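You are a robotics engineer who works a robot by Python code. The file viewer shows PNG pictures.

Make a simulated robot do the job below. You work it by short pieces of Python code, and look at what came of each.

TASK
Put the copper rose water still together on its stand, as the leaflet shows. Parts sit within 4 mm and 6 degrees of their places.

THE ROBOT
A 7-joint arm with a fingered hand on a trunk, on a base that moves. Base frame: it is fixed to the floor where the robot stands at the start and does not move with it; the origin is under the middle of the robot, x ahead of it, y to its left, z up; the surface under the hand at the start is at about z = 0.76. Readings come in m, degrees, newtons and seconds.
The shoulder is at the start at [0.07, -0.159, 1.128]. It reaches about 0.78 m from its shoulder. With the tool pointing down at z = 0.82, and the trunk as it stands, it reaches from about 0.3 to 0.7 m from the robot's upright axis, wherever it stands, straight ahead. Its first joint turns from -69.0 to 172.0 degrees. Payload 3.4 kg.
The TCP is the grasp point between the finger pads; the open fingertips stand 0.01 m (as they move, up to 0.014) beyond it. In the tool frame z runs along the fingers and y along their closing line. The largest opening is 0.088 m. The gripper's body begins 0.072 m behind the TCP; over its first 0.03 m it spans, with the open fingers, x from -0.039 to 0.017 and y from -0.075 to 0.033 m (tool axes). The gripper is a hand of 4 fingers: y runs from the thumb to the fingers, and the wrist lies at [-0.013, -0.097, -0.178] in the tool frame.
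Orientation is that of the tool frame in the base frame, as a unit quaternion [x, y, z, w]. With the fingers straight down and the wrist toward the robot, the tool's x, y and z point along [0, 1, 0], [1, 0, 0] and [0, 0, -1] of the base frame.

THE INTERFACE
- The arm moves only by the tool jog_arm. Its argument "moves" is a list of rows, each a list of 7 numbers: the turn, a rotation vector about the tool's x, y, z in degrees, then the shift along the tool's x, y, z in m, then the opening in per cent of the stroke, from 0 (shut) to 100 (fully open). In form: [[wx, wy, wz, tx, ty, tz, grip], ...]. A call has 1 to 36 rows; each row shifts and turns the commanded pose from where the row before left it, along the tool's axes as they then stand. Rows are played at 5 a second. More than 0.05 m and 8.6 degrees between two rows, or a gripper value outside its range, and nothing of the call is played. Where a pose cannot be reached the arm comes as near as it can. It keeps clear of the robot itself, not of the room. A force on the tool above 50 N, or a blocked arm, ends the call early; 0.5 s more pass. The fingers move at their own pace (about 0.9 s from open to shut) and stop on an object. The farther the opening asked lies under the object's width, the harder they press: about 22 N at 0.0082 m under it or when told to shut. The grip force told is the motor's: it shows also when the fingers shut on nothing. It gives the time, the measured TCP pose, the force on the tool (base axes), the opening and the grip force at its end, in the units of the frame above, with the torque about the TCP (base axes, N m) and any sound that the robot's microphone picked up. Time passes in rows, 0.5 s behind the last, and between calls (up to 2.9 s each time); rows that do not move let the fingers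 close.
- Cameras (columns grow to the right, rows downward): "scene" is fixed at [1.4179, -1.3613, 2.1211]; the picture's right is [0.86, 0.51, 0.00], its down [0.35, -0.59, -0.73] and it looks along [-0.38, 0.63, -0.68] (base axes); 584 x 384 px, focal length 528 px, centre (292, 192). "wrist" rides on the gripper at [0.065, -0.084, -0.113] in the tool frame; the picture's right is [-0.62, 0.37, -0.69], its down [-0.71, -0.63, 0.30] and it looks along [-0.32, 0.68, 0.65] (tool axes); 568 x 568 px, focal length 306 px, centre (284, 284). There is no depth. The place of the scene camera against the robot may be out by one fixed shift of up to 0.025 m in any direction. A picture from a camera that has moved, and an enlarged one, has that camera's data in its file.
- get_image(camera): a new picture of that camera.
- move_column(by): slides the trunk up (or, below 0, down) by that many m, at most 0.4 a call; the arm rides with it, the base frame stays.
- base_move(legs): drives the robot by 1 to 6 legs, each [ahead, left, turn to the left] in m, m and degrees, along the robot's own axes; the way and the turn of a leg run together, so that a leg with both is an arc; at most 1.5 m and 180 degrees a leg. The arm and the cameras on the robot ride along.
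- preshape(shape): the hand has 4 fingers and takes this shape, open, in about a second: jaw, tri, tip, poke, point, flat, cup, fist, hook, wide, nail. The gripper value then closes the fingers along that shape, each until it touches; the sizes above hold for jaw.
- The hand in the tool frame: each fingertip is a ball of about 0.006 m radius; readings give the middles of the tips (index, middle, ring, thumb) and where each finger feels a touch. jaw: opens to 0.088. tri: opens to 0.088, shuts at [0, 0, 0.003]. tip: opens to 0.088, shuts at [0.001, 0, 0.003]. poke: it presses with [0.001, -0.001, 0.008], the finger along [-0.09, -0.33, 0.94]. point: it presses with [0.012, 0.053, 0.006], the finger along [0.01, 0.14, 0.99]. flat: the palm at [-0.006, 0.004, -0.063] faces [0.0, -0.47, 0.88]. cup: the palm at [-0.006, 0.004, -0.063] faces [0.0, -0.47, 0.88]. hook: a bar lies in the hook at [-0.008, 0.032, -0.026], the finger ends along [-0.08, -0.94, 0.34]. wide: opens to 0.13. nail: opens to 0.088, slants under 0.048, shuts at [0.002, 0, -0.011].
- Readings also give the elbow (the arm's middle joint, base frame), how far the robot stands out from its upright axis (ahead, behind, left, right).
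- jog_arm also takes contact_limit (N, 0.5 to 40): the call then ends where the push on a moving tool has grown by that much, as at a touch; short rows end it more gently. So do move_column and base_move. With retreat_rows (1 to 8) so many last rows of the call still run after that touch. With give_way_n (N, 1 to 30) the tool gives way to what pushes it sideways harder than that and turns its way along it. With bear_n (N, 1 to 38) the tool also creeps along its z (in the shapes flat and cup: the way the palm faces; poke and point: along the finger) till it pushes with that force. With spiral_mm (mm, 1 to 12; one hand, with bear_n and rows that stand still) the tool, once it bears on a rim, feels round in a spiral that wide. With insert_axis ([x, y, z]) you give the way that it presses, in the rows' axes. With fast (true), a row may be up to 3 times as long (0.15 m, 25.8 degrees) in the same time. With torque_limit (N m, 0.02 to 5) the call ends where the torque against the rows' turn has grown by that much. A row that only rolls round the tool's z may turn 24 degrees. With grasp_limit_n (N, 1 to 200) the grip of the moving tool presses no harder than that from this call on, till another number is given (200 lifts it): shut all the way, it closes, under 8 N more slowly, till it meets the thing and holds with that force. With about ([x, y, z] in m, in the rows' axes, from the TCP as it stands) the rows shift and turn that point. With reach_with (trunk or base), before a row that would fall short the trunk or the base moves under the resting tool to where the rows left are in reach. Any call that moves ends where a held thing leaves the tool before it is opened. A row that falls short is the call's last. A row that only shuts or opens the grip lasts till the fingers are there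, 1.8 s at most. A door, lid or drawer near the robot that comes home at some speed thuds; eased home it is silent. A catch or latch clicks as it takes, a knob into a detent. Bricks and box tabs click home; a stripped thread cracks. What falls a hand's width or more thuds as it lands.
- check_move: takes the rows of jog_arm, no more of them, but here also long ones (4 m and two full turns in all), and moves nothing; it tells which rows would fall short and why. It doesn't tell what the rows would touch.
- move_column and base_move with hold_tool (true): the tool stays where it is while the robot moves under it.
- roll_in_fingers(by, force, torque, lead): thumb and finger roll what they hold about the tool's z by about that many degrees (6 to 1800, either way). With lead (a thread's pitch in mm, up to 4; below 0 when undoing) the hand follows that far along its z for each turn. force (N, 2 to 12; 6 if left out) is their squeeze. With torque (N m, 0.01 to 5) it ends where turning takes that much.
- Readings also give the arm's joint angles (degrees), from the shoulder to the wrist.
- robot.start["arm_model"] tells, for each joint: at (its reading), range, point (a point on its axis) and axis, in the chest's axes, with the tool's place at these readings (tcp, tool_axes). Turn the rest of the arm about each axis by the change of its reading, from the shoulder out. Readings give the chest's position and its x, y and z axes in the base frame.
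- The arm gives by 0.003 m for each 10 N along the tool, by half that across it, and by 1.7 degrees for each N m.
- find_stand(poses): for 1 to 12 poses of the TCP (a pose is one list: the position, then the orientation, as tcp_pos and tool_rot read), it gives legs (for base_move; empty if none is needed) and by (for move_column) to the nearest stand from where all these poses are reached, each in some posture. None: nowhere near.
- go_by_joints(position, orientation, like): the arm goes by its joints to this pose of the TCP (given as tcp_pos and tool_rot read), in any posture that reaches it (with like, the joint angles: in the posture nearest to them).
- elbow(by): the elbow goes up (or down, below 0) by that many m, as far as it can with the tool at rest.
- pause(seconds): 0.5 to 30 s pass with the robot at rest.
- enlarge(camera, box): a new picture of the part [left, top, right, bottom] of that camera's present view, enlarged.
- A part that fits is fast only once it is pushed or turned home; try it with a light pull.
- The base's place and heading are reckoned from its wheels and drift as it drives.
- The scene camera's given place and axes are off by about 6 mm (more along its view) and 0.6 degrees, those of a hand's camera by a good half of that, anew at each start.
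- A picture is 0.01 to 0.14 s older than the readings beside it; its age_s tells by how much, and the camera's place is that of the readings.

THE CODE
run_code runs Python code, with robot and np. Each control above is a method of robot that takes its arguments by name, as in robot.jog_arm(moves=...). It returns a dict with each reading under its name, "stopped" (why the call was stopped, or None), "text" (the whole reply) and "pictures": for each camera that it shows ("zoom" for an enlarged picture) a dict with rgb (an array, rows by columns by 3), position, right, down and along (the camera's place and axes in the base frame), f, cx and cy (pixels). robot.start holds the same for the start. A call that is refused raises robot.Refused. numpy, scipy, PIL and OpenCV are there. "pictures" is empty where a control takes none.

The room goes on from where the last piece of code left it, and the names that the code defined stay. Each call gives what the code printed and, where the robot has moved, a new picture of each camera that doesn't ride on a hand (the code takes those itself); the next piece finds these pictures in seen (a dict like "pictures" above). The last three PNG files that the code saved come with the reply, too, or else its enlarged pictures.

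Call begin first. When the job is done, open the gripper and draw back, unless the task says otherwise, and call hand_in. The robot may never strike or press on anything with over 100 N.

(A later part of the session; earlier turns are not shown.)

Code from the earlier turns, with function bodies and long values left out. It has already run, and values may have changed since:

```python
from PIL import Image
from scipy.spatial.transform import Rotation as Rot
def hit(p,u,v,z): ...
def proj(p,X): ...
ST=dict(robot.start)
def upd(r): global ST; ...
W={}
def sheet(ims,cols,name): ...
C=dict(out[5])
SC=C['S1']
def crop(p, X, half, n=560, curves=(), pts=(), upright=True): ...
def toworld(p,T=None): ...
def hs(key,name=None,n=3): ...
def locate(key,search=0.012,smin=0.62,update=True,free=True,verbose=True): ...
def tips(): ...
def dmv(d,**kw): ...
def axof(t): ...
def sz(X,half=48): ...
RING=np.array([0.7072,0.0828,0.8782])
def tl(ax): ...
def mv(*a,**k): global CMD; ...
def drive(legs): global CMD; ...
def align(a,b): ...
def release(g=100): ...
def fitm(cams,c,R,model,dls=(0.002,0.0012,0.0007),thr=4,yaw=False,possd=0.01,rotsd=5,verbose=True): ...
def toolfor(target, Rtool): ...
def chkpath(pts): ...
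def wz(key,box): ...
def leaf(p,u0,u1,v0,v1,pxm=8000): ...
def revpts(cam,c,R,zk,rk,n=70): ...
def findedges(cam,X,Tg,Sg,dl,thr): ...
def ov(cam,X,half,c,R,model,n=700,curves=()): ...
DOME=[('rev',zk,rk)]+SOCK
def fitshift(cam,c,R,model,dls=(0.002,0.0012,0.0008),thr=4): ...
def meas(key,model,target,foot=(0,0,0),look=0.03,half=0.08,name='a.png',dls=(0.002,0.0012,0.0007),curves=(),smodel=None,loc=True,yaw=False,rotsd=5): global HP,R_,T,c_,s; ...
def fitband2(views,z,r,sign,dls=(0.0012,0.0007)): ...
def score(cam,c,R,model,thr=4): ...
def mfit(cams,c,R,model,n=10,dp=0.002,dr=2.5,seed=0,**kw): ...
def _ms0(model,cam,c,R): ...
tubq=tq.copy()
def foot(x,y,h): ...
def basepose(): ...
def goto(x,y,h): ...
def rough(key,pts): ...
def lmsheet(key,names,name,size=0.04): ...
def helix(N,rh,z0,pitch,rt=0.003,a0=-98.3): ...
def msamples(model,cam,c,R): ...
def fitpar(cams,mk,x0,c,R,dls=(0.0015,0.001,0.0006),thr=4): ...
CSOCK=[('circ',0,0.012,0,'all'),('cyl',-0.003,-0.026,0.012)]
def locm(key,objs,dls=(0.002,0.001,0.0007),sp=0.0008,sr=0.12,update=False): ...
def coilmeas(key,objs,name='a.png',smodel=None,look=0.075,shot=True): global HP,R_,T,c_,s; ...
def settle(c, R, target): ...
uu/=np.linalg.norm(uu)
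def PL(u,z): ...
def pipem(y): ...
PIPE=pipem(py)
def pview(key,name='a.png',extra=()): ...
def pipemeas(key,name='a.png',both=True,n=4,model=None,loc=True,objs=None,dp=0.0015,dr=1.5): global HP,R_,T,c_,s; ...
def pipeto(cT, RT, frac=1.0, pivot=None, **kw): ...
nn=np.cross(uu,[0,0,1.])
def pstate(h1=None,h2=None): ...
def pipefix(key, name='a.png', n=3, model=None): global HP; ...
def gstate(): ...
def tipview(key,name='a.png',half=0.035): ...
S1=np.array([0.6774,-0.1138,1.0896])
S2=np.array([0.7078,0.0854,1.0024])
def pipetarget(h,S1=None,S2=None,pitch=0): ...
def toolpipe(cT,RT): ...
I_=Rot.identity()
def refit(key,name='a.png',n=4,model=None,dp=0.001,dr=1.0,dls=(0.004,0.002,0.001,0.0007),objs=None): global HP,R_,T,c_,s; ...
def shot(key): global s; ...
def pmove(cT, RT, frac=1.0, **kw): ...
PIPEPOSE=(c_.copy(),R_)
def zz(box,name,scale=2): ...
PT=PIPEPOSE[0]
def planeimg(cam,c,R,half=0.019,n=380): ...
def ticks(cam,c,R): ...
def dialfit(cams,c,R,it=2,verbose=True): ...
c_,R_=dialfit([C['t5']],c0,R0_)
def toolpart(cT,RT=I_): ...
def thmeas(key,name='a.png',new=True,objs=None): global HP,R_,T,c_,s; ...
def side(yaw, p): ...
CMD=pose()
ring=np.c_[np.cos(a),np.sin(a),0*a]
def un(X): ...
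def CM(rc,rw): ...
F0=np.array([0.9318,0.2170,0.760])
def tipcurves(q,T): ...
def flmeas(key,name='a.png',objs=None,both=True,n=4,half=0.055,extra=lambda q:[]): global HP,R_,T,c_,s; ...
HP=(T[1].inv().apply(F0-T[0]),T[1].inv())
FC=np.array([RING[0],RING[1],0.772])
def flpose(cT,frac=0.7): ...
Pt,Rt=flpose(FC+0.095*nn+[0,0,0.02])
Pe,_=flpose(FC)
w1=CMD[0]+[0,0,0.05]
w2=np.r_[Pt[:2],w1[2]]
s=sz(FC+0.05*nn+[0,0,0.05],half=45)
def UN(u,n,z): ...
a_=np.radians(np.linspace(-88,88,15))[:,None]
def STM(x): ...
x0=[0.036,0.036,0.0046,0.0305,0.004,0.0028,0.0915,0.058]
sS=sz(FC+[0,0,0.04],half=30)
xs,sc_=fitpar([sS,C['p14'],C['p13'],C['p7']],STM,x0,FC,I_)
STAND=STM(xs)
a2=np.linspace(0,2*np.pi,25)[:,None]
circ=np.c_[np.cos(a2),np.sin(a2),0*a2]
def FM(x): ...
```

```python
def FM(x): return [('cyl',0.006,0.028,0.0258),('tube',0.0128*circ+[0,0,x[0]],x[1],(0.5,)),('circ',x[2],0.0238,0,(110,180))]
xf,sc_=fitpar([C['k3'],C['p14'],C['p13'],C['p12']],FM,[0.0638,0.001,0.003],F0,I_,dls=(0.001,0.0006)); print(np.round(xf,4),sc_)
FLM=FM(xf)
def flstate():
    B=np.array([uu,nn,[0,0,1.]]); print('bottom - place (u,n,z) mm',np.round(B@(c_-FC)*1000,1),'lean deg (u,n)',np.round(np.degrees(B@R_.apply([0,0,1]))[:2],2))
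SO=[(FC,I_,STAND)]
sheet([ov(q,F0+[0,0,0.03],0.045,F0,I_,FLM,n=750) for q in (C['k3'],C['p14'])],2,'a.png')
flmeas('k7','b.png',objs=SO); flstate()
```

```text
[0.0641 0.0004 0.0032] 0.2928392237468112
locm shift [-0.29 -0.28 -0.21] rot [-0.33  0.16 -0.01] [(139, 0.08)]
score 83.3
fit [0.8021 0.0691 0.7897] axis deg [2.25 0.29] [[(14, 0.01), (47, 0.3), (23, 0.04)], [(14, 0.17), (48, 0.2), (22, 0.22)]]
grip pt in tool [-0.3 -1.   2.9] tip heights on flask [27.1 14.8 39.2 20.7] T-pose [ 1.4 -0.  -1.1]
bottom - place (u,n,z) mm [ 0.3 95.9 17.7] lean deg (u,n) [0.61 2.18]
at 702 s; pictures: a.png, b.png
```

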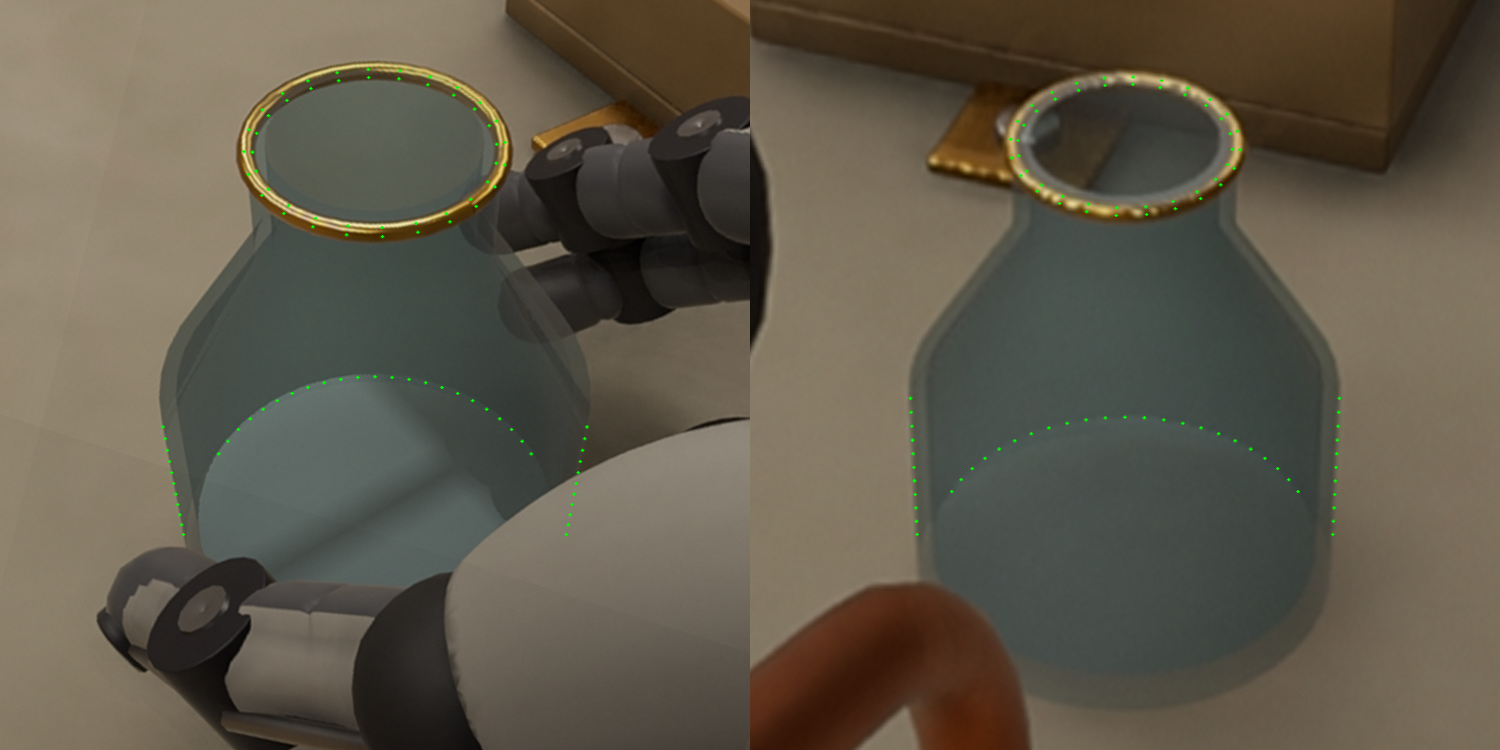

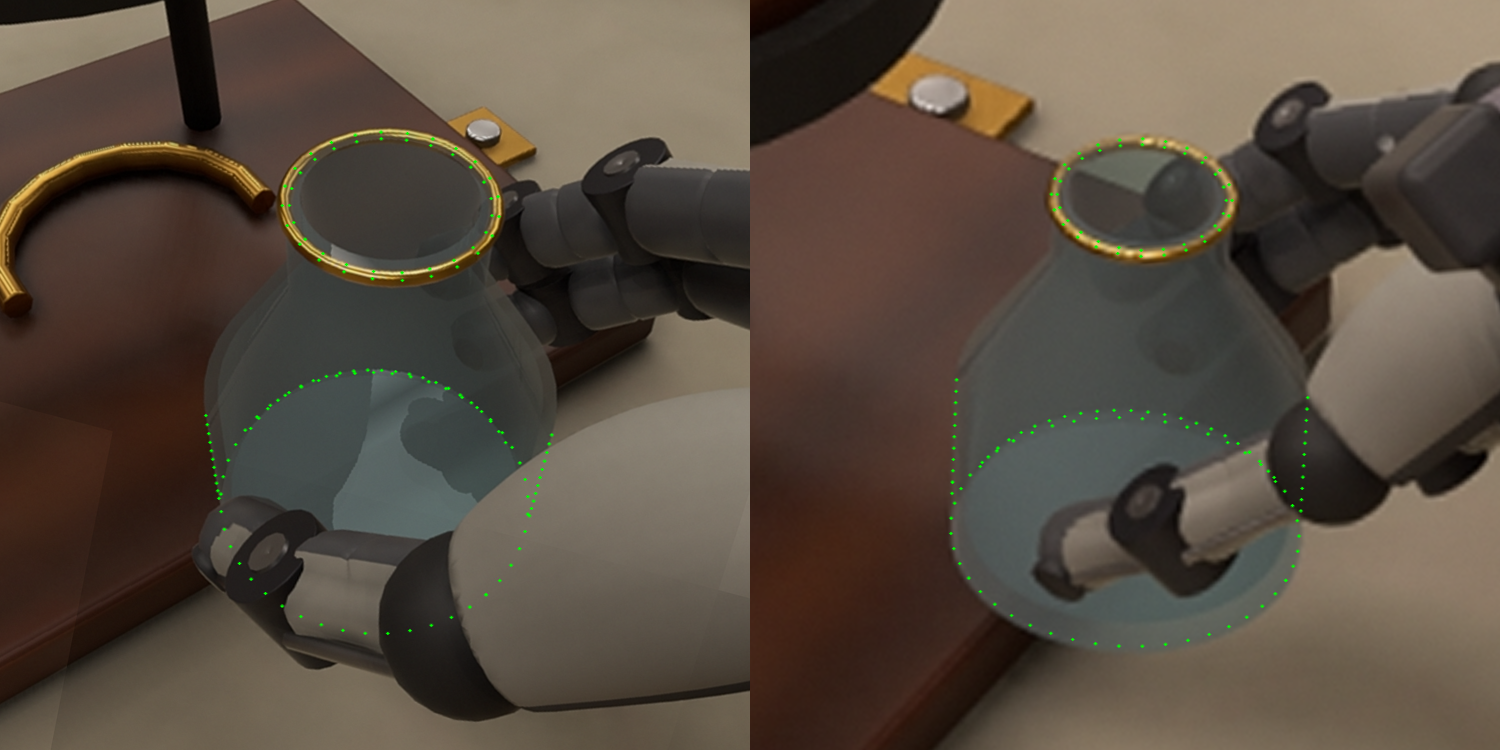

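```python
def flgo(u,n,z,**kw):
    global c_
    d=FC+UN(u,n,z)-c_; r=dmv(d,**kw); c_=c_+d; return r
r=flgo(0,0.070,0.009,step=0.005,contact_limit=2.5,quiet=True)
if not r['stopped']: r=flgo(0,0.032,0.005,step=0.004,contact_limit=2.5,hold=2)
tips()
flmeas('k8','a.png',objs=SO,half=0.07); flstate()
```

```text
t 707.6 world [0.7407 0.0808 0.8017] err [ 0.7  1.1 -1.7] deg 0.34 F [-0.24, -0.28, -0.69] T [0.02, -0.01, -0.01] open 0.0445 gf 6.8 q [86, 32, 36, 87, 6, 63, 29] stop None
    ['touch: [[0.0062, 0.024, 0.0013], [-0.0076, 0.0229, 0.0046], -, [0.0005, -0.0255, 0.0018]]', "joints allow a turn about the tool's z of: [240.0, -300.0]"]
open 0.0445 gf 6.8 [[7.7, 26.8, 3.3], [-8.1, 26.2, 2.8], [-20.9, -2.9, -54.5], [-0.3, -30.7, 3.2]] {'touch': [[0.0062, 0.024, 0.0013], [-0.0076, 0.0229, 0.0046], None, [0.0005, -0.0255, 0.0018]]}
locm shift [-0.08 -2.29  0.83] rot [-0.1   0.62  0.48] [(120, 0.08)]
score 63.0
fit [0.7391 0.078  0.7781] axis deg [2.76 0.07] [[(14, 0.06), (26, 0.29), (23, 0.07)], [(14, 0.2), (27, 0.28), (22, 0.09)]]
grip pt in tool [-0.6 -0.7  3.4] tip heights on flask [27.6 15.4 40.1 21.4] T-pose [ 1.6 -1.7 -0.2]
bottom - place (u,n,z) mm [-0.1 32.2  6.1] lean deg (u,n) [0.47 2.72]
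at 708 s; pictures: scene, a.png
```

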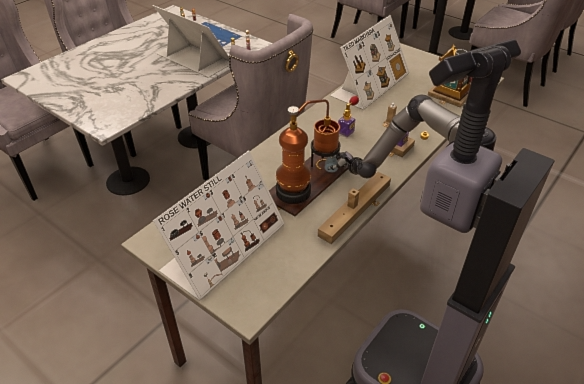

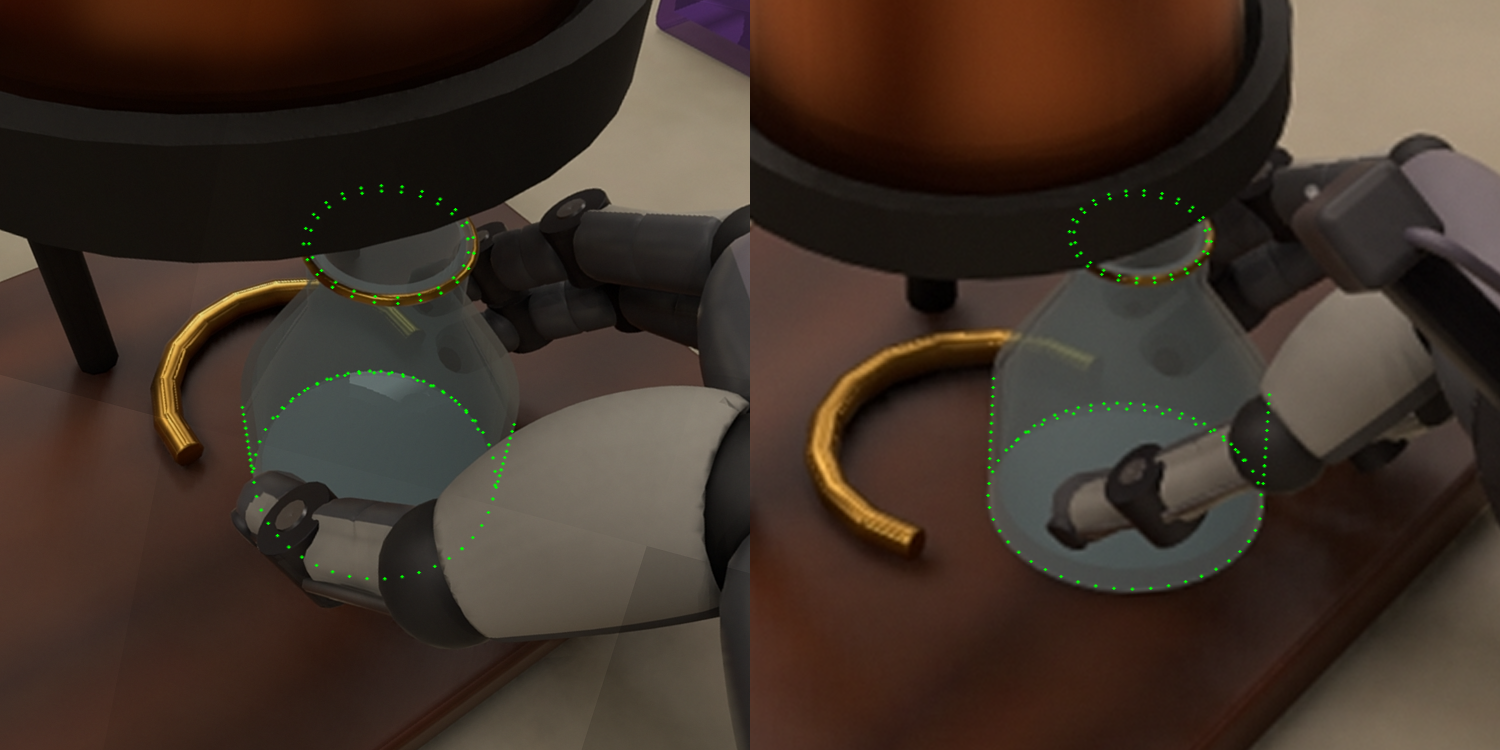

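```python
r=flgo(0,0.018,0.0028,step=0.002,ease=False,contact_limit=2.5,quiet=True)
if not r['stopped']: r=flgo(0,0.0005,0.0025,step=0.0015,ease=False,contact_limit=2.5,hold=3)
tips()
hs('k9'); s=sz(FC+[0,0,0.03],half=30)
C['k9']=toworld(W['k9']['odo'])
sheet([ov(q,FC+[0,0,0.03],0.07,FC+[0,0,0.0025],I_,FLM,n=750,curves=[FC+[0,0,0.0025]+0.0258*ring]) for q in (C['k9'],s)],2,'a.png')
```

```text
t 712.8 world [0.7106 0.0849 0.7973] err [ 1.9  0.5 -2.5] deg 0.34 F [0.06, 0.03, -0.51] T [0.02, -0.01, -0.02] open 0.0445 gf 7.6 q [84, 28, 37, 78, 9, 57, 28] stop None
    ['touch: [[0.0065, 0.0237, 0.0009], [-0.0069, 0.0233, 0.0039], -, [-0.0001, -0.0264, 0.0026]]', "joints allow a turn about the tool's z of: [240.0, -300.0]"]
open 0.0445 gf 7.6 [[7.7, 26.8, 3.3], [-8.1, 26.2, 2.8], [-20.9, -2.9, -54.5], [1.0, -31.0, 2.9]] {'touch': [[0.0065, 0.0237, 0.0009], [-0.0069, 0.0233, 0.0039], None, [-0.0001, -0.0264, 0.0026]]}
at 713 s; pictures: scene, a.png
```

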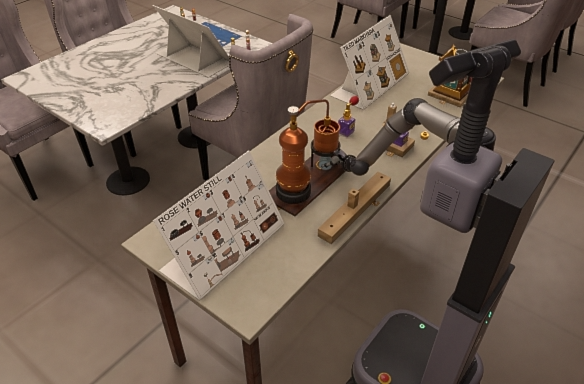

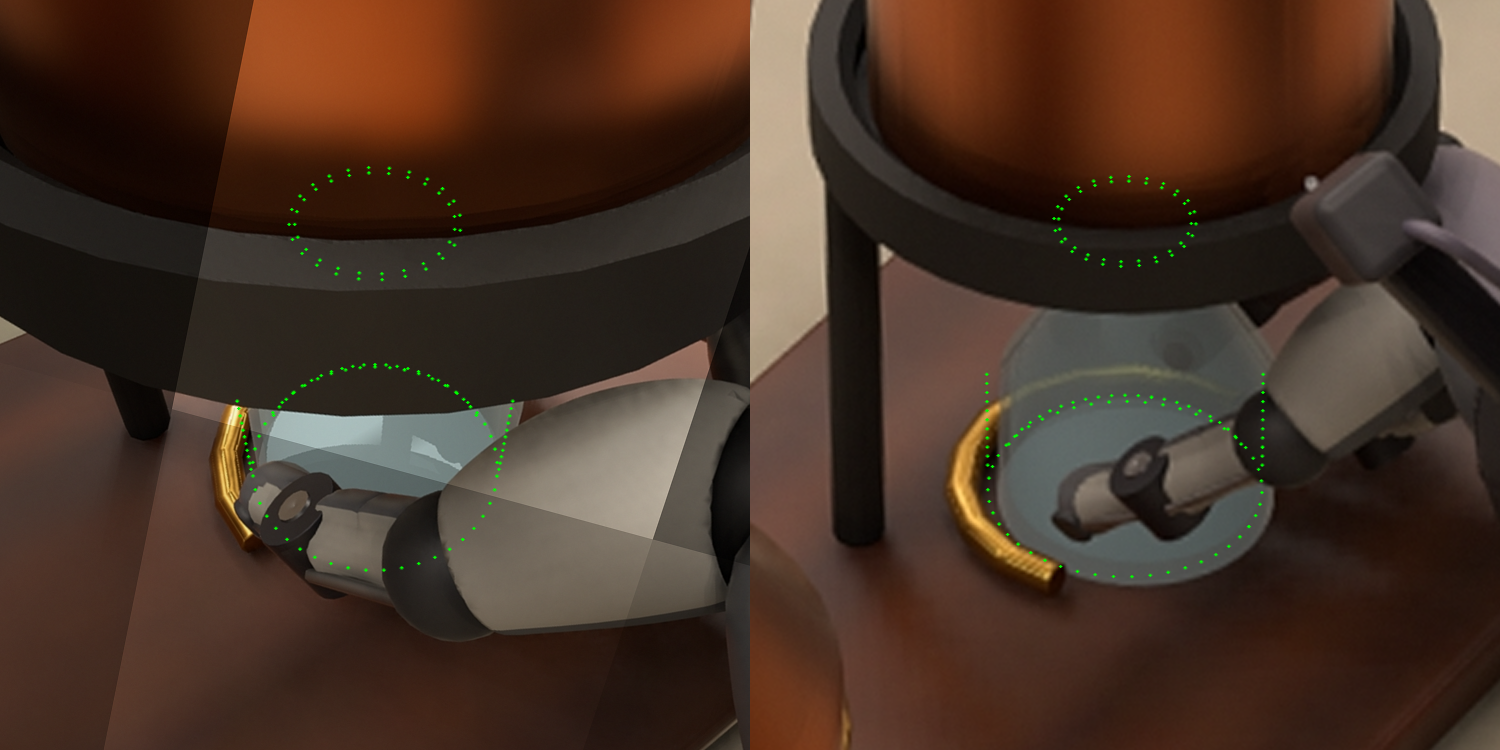

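```python
r=dmv(-0.002*nn,step=0.001,ease=False,contact_limit=2.5,hold=1)
r=dmv([0,0,-0.003],step=0.0007,ease=False,contact_limit=2.0,hold=4); tips()
upd(robot.pause(seconds=1)); print(ST.get('mean force',ST['force']))
hs('k10'); s=sz(FC+[0,0,0.03],half=30)
sheet([ov(q,FC+[0,0,0.02],0.05,FC,I_,FLM,n=750,curves=[FC-[0,0,0.001]+0.0258*ring]) for q in (C['k10'],s)],2,'a.png')
```

```text
t 713.6 world [0.7076 0.0859 0.7982] err [ 0.8  1.1 -1.6] deg 0.34 F [-0.7, 0.1, -0.6] T [-0.01, 0.04, -0.01] open 0.0445 gf 7.3 q [84, 28, 37, 78, 9, 57, 28] stop None
    ['touch: [[0.0057, 0.0237, 0.0013], [-0.0067, 0.0227, 0.0042], -, [-0.0003, -0.026, 0.0023]]', "joints allow a turn about the tool's z of: [240.0, -300.0]"]
t 715.4 world [0.7085 0.084  0.7974] err [ 1.7 -0.8  0.6] deg 0.34 F [-0.3, -0.2, 0.8] T [0.03, -0.03, -0.02] open 0.0444 gf 7.0 q [84, 28, 37, 77, 9, 57, 28] stop stopped in row 6: the force on the tool changed by as much as was asked; the commanded pose now lies on the row's line, as far along as the tool got
    ['touch: [[0.0069, 0.0242, 0.001], [-0.0077, 0.0234, 0.004], -, [0.0016, -0.0256, 0.0023]]', "joints allow a turn about the tool's z of: [240.0, -300.0]", "stopped in row 6: the force on the tool changed by as much as was asked; the commanded pose now lies on the row's line, as far along as the tool got"]
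open 0.0444 gf 7.0 [[8.0, 26.5, 2.7], [-7.1, 26.2, 3.8], [-20.9, -2.9, -54.5], [1.0, -31.0, 2.9]] {'touch': [[0.0069, 0.0242, 0.001], [-0.0077, 0.0234, 0.004], None, [0.0016, -0.0256, 0.0023]]}
[-0.04, -0.02, 0.82]
at 716 s; pictures: scene, a.png
```

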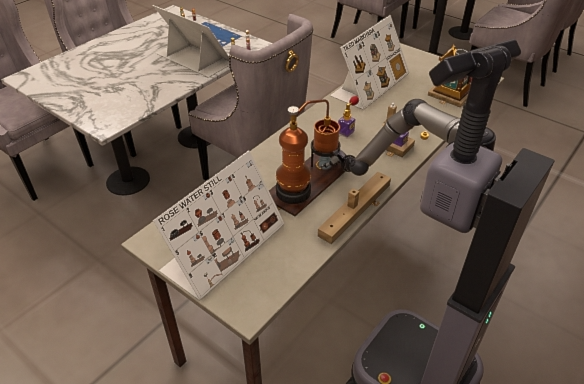

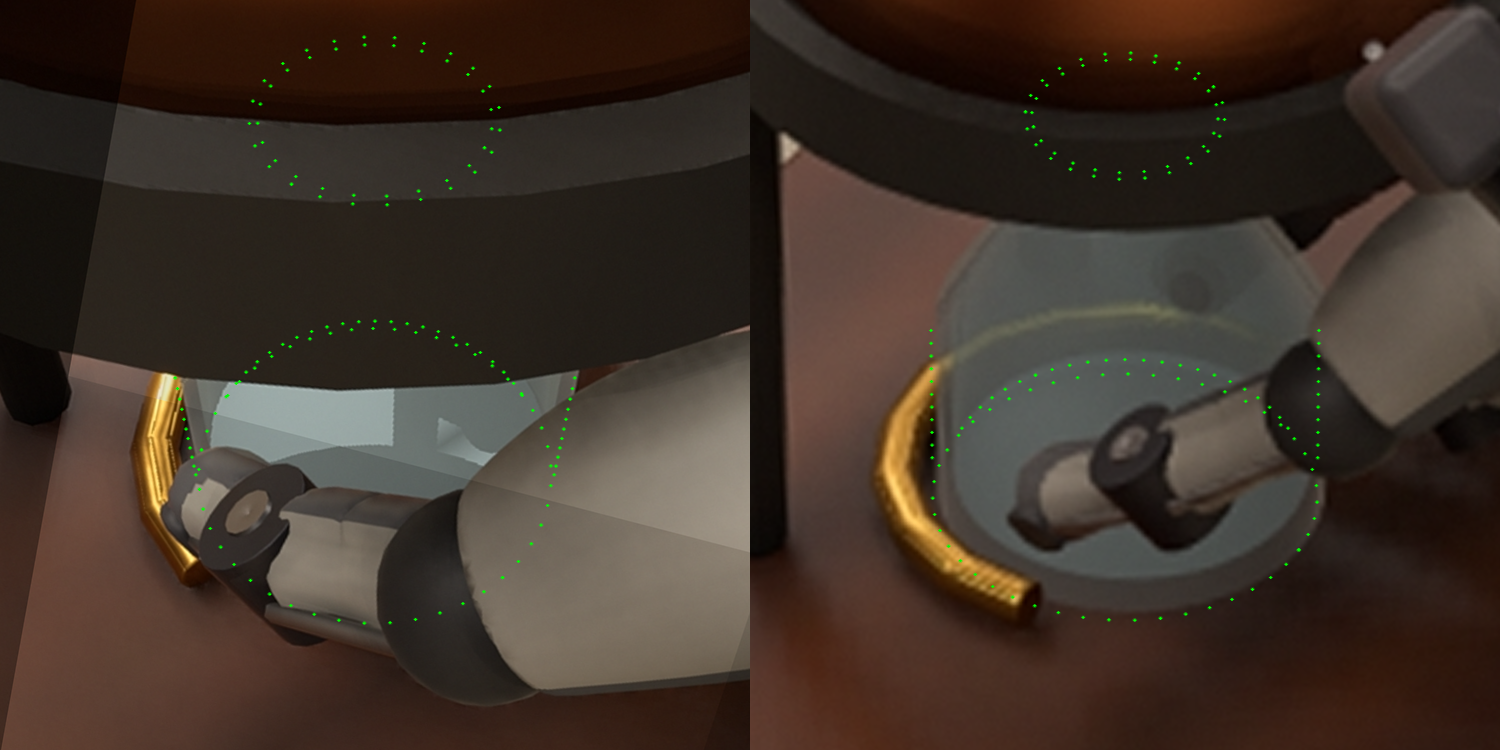

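```python
release(69)
hb=-CMD[1].apply([0,0,1]); hb[2]=0; hb/=np.linalg.norm(hb)
r=dmv(hb*0.012+[0,0,0.003],step=0.002,ease=False,contact_limit=2.5,quiet=True)
if not r['stopped']: r=dmv(hb*0.05+[0,0,0.015],step=0.005,contact_limit=2.5,hold=1)
hs('k11'); s=sz(FC+[0,0,0.03],half=30)
locm('k11',SO,dls=(0.004,0.002,0.001,0.0007),sp=0.002,sr=0.15)
c_,R_=fitm([C['k11'],s],FC,I_,FLM,dls=(0.003,0.0015,0.0008)); flstate()
sheet([ov(q,FC+[0,0,0.03],0.06,c_,R_,FLM,n=750,curves=[c_+0.0258*ring]) for q in (C['k11'],s)],2,'a.png')
```

```text
open 0.0609 gf 0.0 [[7.9, 36.5, 3.9], [-6.9, 35.6, 3.4], [-20.3, -6.0, -47.0], [-0.5, -36.9, 3.0]] {}
t 724.2 world [0.7691 0.099  0.8147] err [-0.1  2.5 -0.7] deg 0.0 F [-0.1, 0.0, 0.9] T [-0.01, 0.0, 0.01] open 0.0609 gf 0.1 q [90, 38, 33, 96, 3, 65, 30] stop None
    ["joints allow a turn about the tool's z of: [230.0, -300.0]"]
locm shift [ 0.24 -0.87  0.15] rot [-0.1   0.24  0.21] [(107, 0.11)]
fit [0.7075 0.0835 0.7733] axis deg [-0.41  0.67] [[(22, 0.28), (12, 0.23), (23, 0.06)], [(22, 0.18), (13, 0.38), (23, 0.15)]]
bottom - place (u,n,z) mm [0.7 0.2 1.3] lean deg (u,n) [ 0.61 -0.5 ]
at 724 s; pictures: scene, a.png
```

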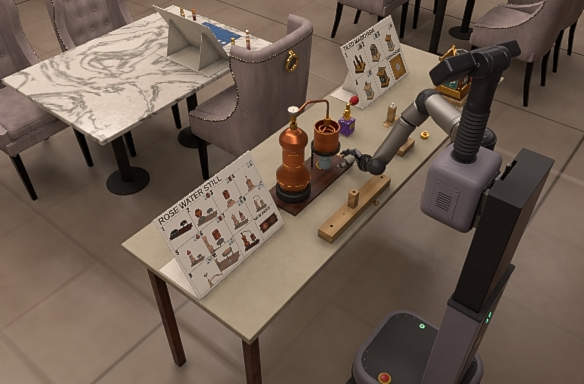

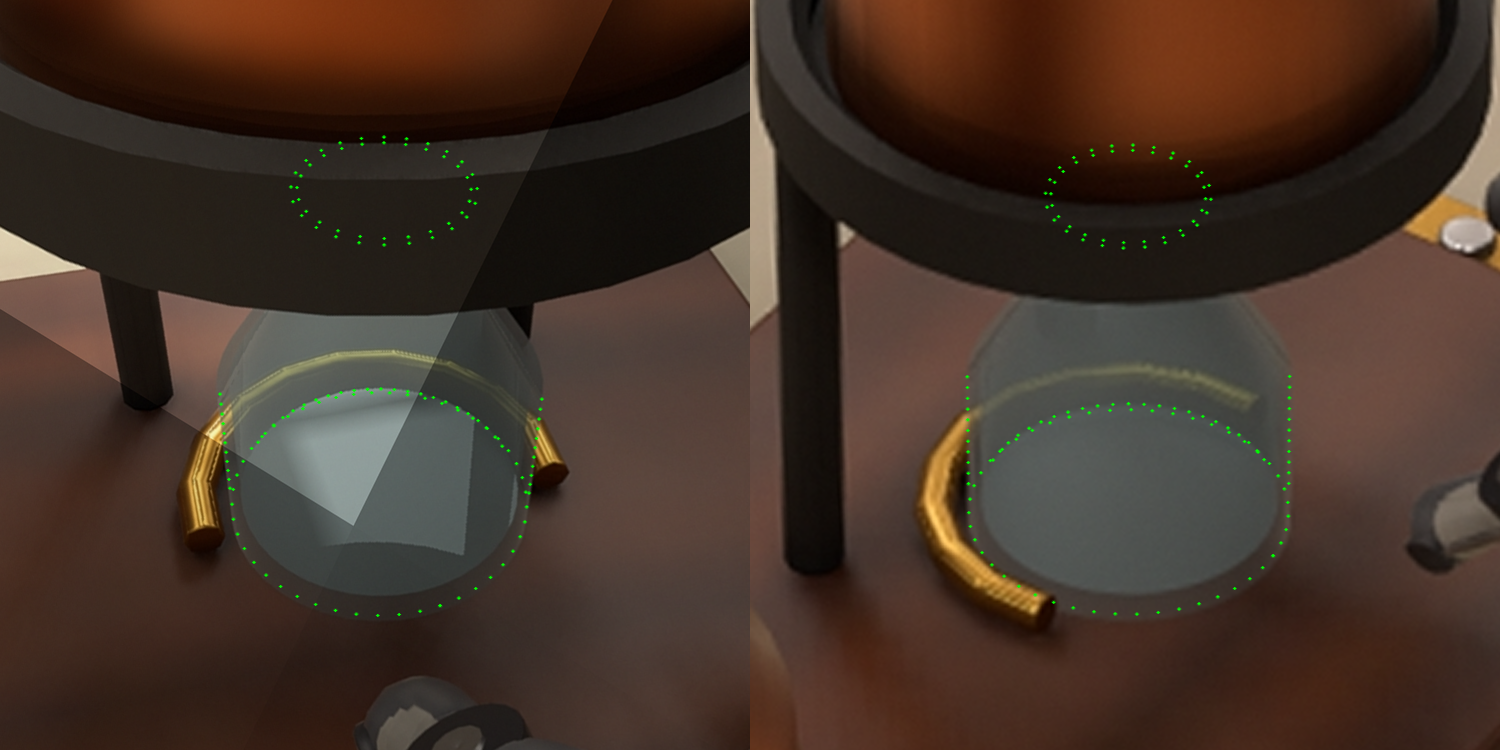

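```python
print(chkpath([(CMD[0]+hb*0.04+[0,0,0.05],None),(np.array([0.90,0.0,0.97]),None)]))
dmv(hb*0.04+[0,0,0.05],step=0.012,contact_limit=4,quiet=True)
mv([0.90,0.0,0.97],step=0.02,grip=100,contact_limit=5)
upd(robot.pause(seconds=2))
X=np.array([0.693,-0.015,0.96]); s=sz(X,half=100)
crop(s,X,0.24,1100)['im'].save('a.png')
now=robot.get_image(camera='scene')['pictures']['scene']['rgb']; st=robot.start['pictures']['scene']['rgb']
sheet([Image.fromarray(np.asarray(i)[0:350,100:520]).resize((840,700),Image.BICUBIC) for i in (st,now)],2,'b.png')
for nm,c0,m in (('dome',S1,DOME),('coil',S2,CSOCK)):
    q=sz(c0,half=24); print(nm,end=' '); fitm([q],c0,I_,m,dls=(0.002,0.001),possd=0.002)
q=sz(np.array(tubq),half=30); print('tub',tubq,end=' '); fitm([q],np.array(tubq),I_,[('circ',0,0.04507,0,'all')],dls=(0.0015,0.001),possd=0.002)
q=sz(PIPEPOSE[0]+PL(0.1,-0.06),half=52); print('pipe',PIPEPOSE[0],end=' '); fitm([q],*PIPEPOSE,PIPE[:3]+[('cyl',-0.014,-0.029,0.01)],dls=(0.0015,0.001),possd=0.002,yaw=True)
```

```text
7 would fall short: row 7 (row 7: joint 4 at its end (1 is at the shoulder); short by 0.013 m and 0.0 degrees; the last pose is in reach with the trunk moved by -0.25 m; with reach_with the robot looks for a place from which the rows are in reach)

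False
t 734.5 world [0.8946 0.0064 0.9607] err [-5.4  6.4 -9.3] deg 0.28 F [-0.4, 0.4, 1.1] T [-0.04, 0.0, 0.04] open 0.0824 gf 0.1 q [112, 47, 34, 144, 13, 96, 21] stop None
    ['out of reach, approached as far as the arm can: row 10 (row 10: joint 4 at its end (1 is at the shoulder); short by 0.004 m and 0.0 degrees)', "joints allow a turn about the tool's z of: [190.0, -180.0]"]
!!! FELL SHORT
dome fit [ 0.6781 -0.1145  1.0902] axis deg [-0.15  0.12] [[(78, 0.12), (29, 0.06), (16, 0.19)]]
coil fit [0.7077 0.0852 1.0023] axis deg [-0.32  0.37] [[(32, 0.05), (22, 0.11)]]
tub [0.7072 0.0839 0.964 ] fit [0.7107 0.0777 0.969 ] axis deg [-0.12  0.1 ] [[(88, 0.04)]]
pipe [ 0.6769 -0.1131  1.1288] fit [ 0.6652 -0.0925  1.1123] axis deg [ 0.9  -0.83] [[(41, 0.23), (50, 0.13), (26, 0.12), (14, 0.25)]]
at 736 s; pictures: scene, a.png, b.png
```

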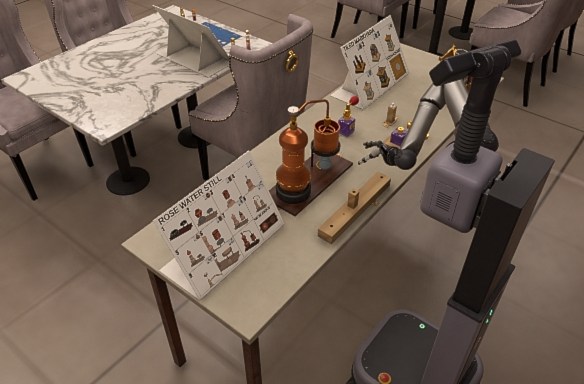

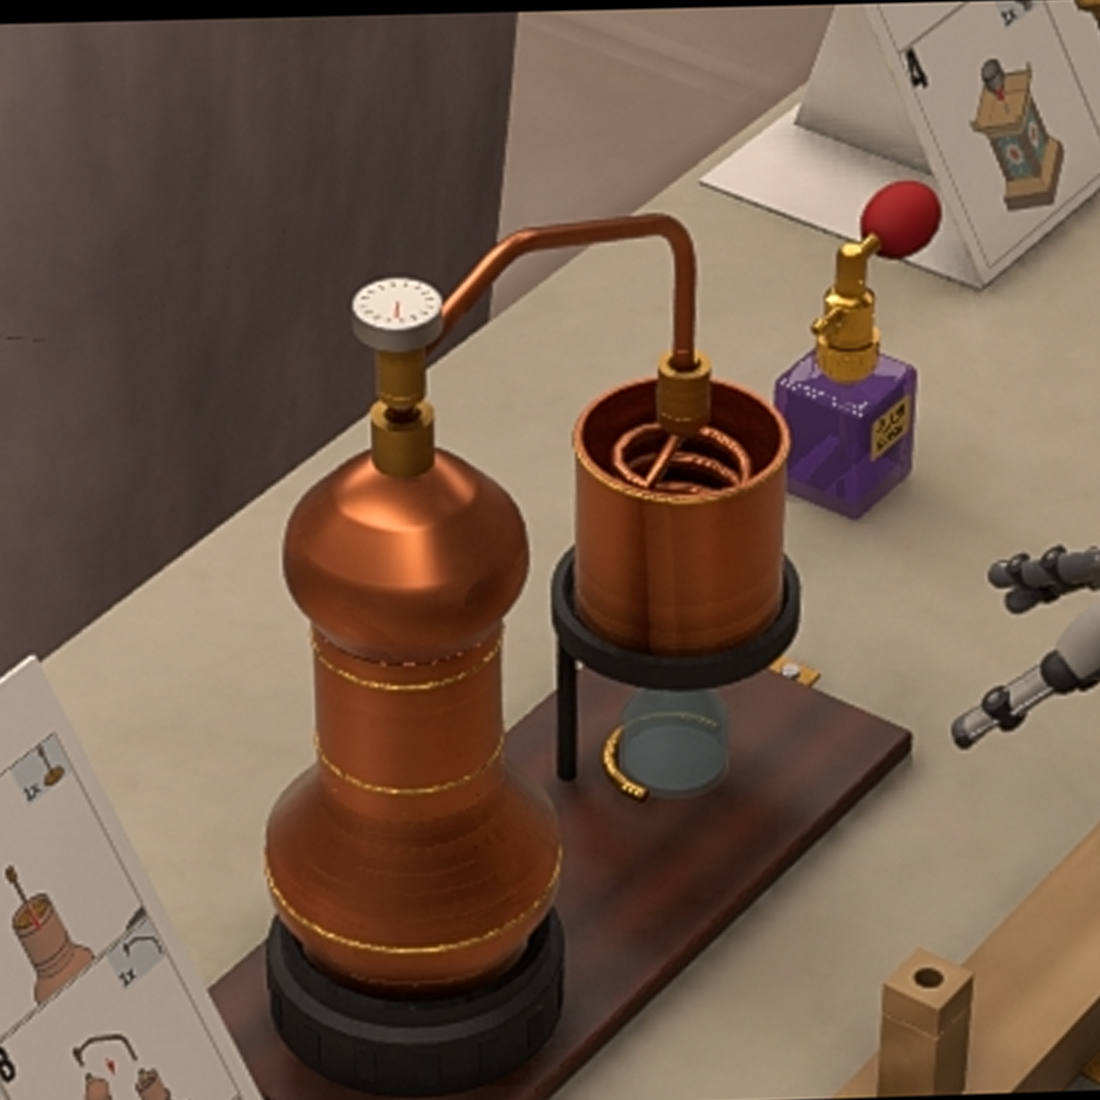

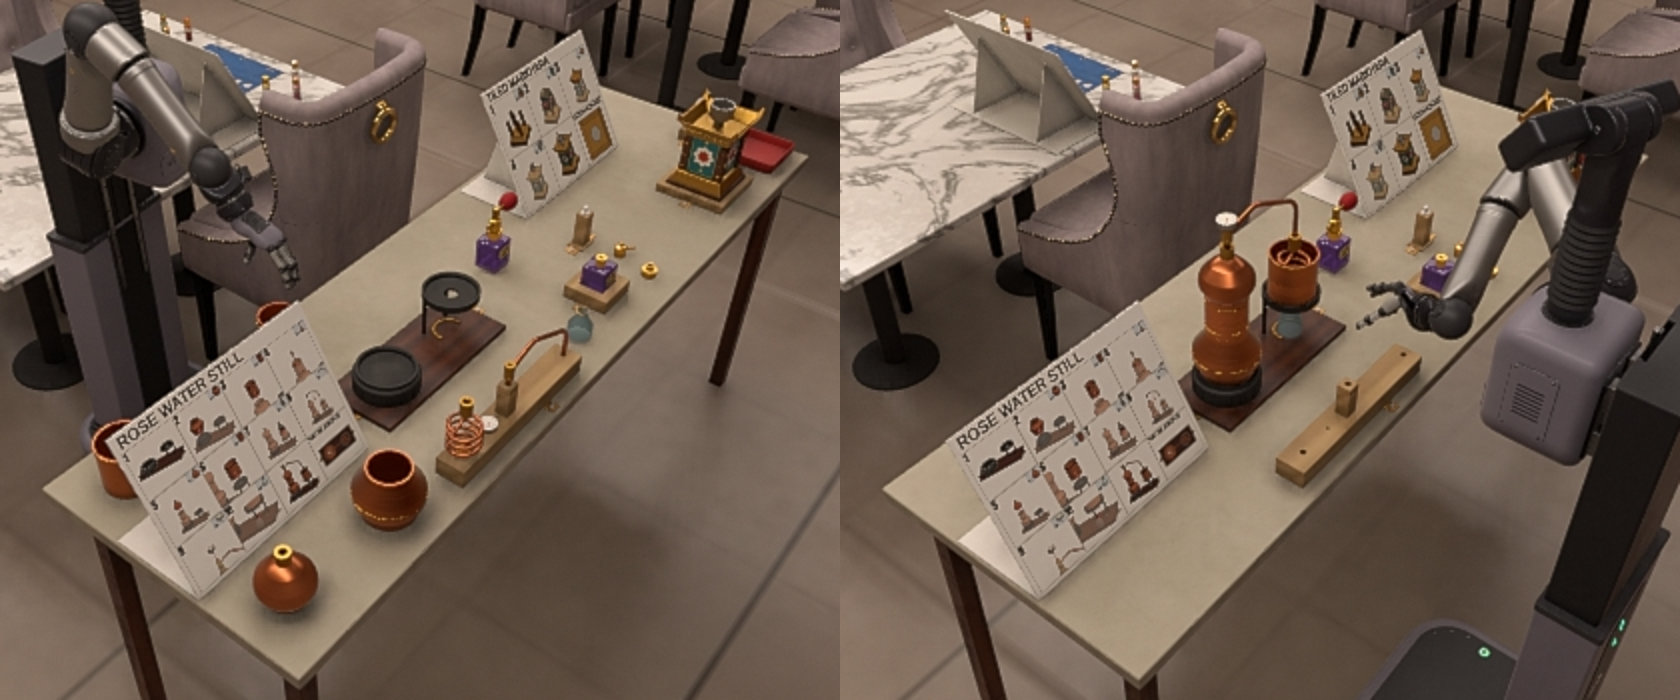

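```python
dmv([-0.02,0.02,-0.01],step=0.01,quiet=True)
drive([[-0.2,0,0]])
Rv=side(50,20); Pv=np.array([0.97,-0.03,0.98])
if chkpath([(Pv,Rv)]): mv(Pv,Rv,step=0.025,hold=1)
hs('z_1','a.png')
```

```text
base [1.4512, -0.2921, 172.1] None [0.495, 0.256, 0.253, 0.435]
t 741.9 world [ 0.9708 -0.0308  0.9801] err [ 0.8 -0.8  0.1] deg 0.25 F [1.1, -0.5, 0.3] T [-0.05, -0.01, 0.03] open 0.0824 gf 0.0 q [114, 54, 30, 119, -23, 50, 29] stop None
    ["joints allow a turn about the tool's z of: [70.0, -320.0]"]
at 742 s; pictures: scene, a.png
```

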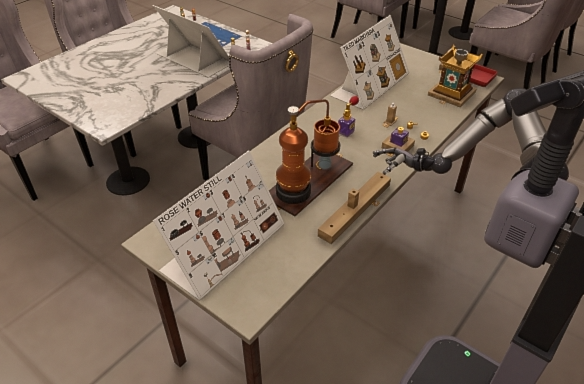

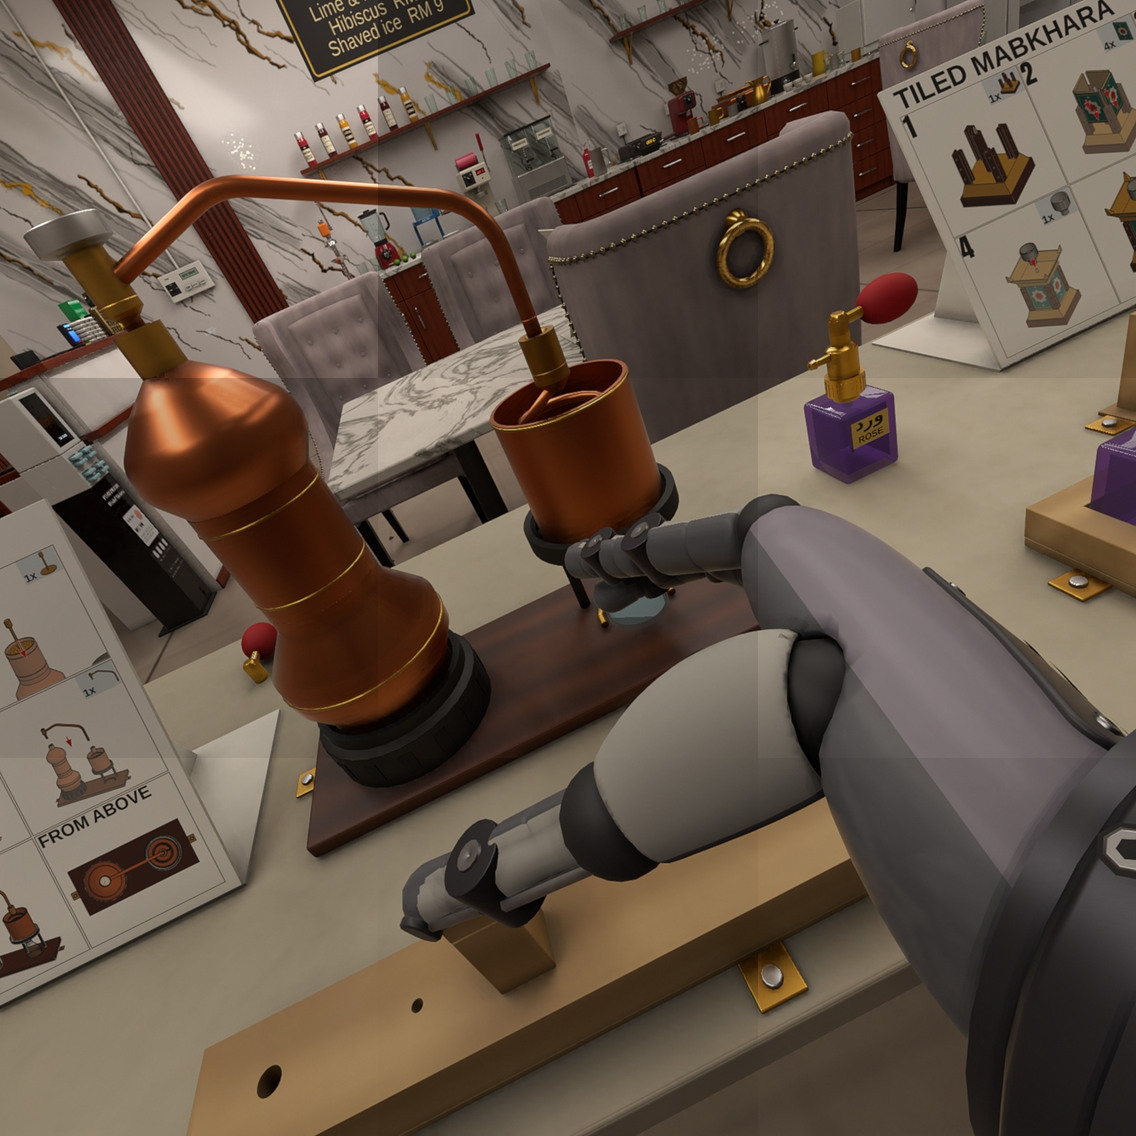

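```python
locate('z_1',search=0.012); locate('z_1',search=0.004)
TUBM=[('circ',0,0.04507,0,'all')]
locm('z_1',[(S1,I_,DOME[:1]),(FC,I_,STAND[:1]),(S2,I_,CSOCK)],dls=(0.004,0.002,0.001),sp=0.002,sr=0.2)
cam=C['z_1']
for nm,c0,R0_,m,h in (('dome',S1,I_,DOME[:1]+DOME[2:],30),('coil',S2,I_,CSOCK,24),('tub',np.array(tubq),I_,TUBM,30),('pipe',PIPEPOSE[0],PIPEPOSE[1],PIPE[:3]+[('cyl',-0.014,-0.029,0.01)],52)):
    q=sz(c0+(PL(0.1,-0.06) if nm=='pipe' else 0),half=h); cc,RR=fitm([cam,q],c0,R0_,m,dls=(0.002,0.001),verbose=False,yaw=(nm=='pipe'))
    print(nm,'now',np.round(cc,4),'shift mm',np.round((cc-c0)*1000,1),'lean deg',np.round(np.degrees(RR.apply([0,0,1])[:2]),2))
print('ring centre',RING)
ims=[crop(cam,[0.693,-0.015,0.96],0.23,750)['im'],crop(cam,PT+[0,0,-0.025],0.05,750)['im']]
sheet(ims,2,'a.png')
```

```text
matches {}
too few landmarks
matches {}
too few landmarks
locm shift [3.   0.16 1.16] rot [-0.41 -0.01  0.03] [(140, 0.12), (29, 0.18), (50, 0.06)]
dome now [ 0.6775 -0.1135  1.0897] shift mm [0.1 0.3 0.1] lean deg [-0.17  0.16]
coil now [0.7077 0.0852 1.0023] shift mm [-0.1 -0.2 -0.1] lean deg [-0.16 -0.05]
tub now [0.7073 0.0847 0.9634] shift mm [ 0.1  0.9 -0.6] lean deg [-0.16 -0.08]
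pipe now [ 0.6776 -0.113   1.1294] shift mm [0.7 0.1 0.6] lean deg [ 1.26 -0.15]
ring centre [0.7072 0.0828 0.8782]
at 742 s; pictures: a.png
```

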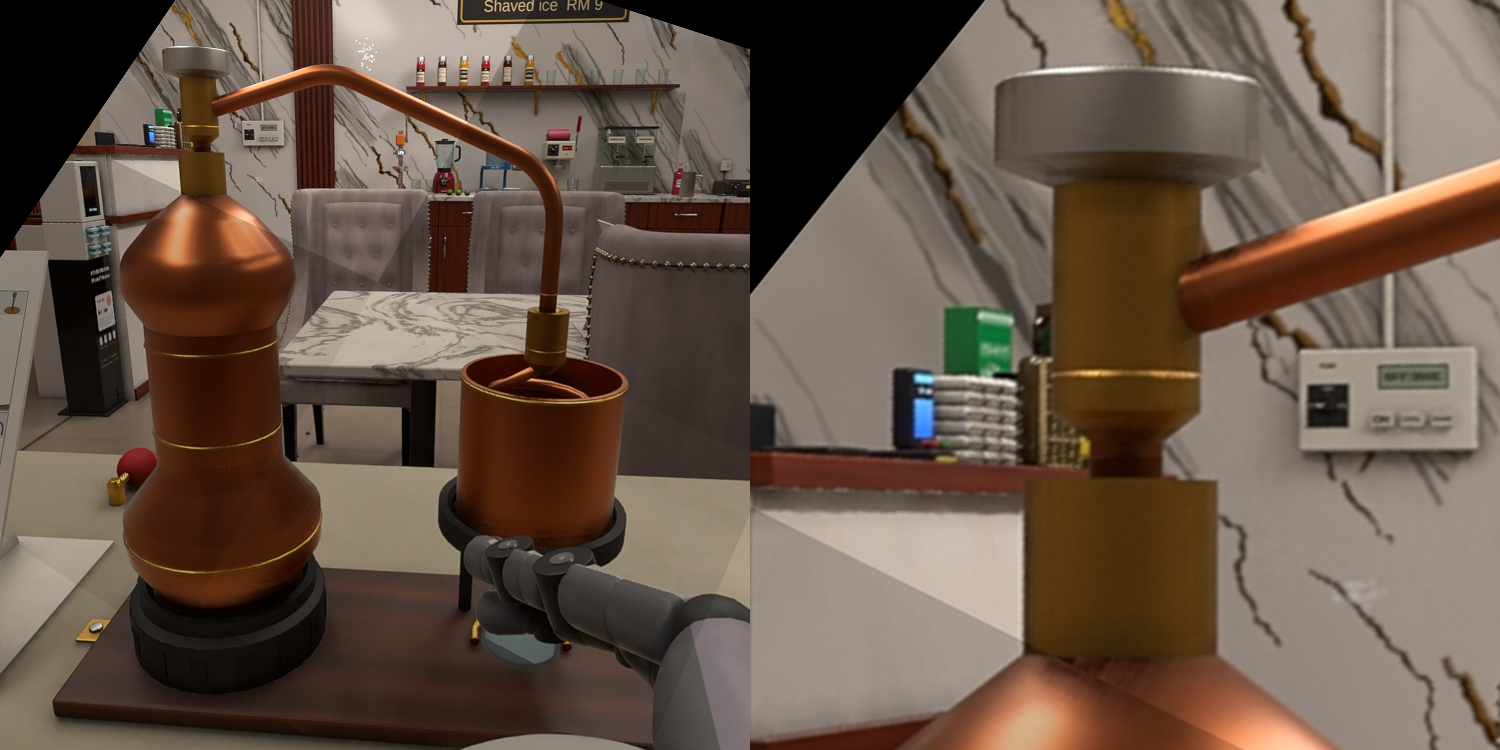

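```python
p=robot.enlarge(camera='scene',box=[203,268,224,290])['pictures']['zoom']; im=Image.fromarray(p['rgb']); print(im.size)
im=im.resize((im.width*2,im.height*2),Image.BICUBIC).rotate(-25,Image.BICUBIC); im.save('a.png')
# best earlier wrist views of that panel
Xp=hit(SC,*((np.array([213.5,281.5])-[140,100])*6),0.80); print(Xp)
best=[]
for k,cm in C.items():
    try:
        d=Xp-cm['position']; u,v=proj(cm,Xp); h,w=cm['rgb'].shape[:2]
        if d@cm['along']>0 and 0<u<w and 0<v<h: best.append((np.linalg.norm(d)/cm['f']*1000,k))
    except Exception as e: pass
best.sort(); print(best[:8])
sheet([crop(C[k],Xp,0.06,500)['im'] for _,k in best[:6]],3,'b.png')
```

```text
(584, 384)
[ 0.6867 -0.6244  0.8   ]
[(np.float64(0.25884859591523623), 'd5'), (np.float64(0.2591638213289537), 'd4'), (np.float64(0.28213140980453855), 'd3'), (np.float64(0.4463824995104327), 'e6'), (np.float64(0.4464053504770551), 'e5'), (np.float64(0.45494587702588746), 'e4'), (np.float64(0.46852139187847786), 'e3'), (np.float64(0.49118887419041857), 'e2')]
at 742 s; pictures: a.png, b.png
```

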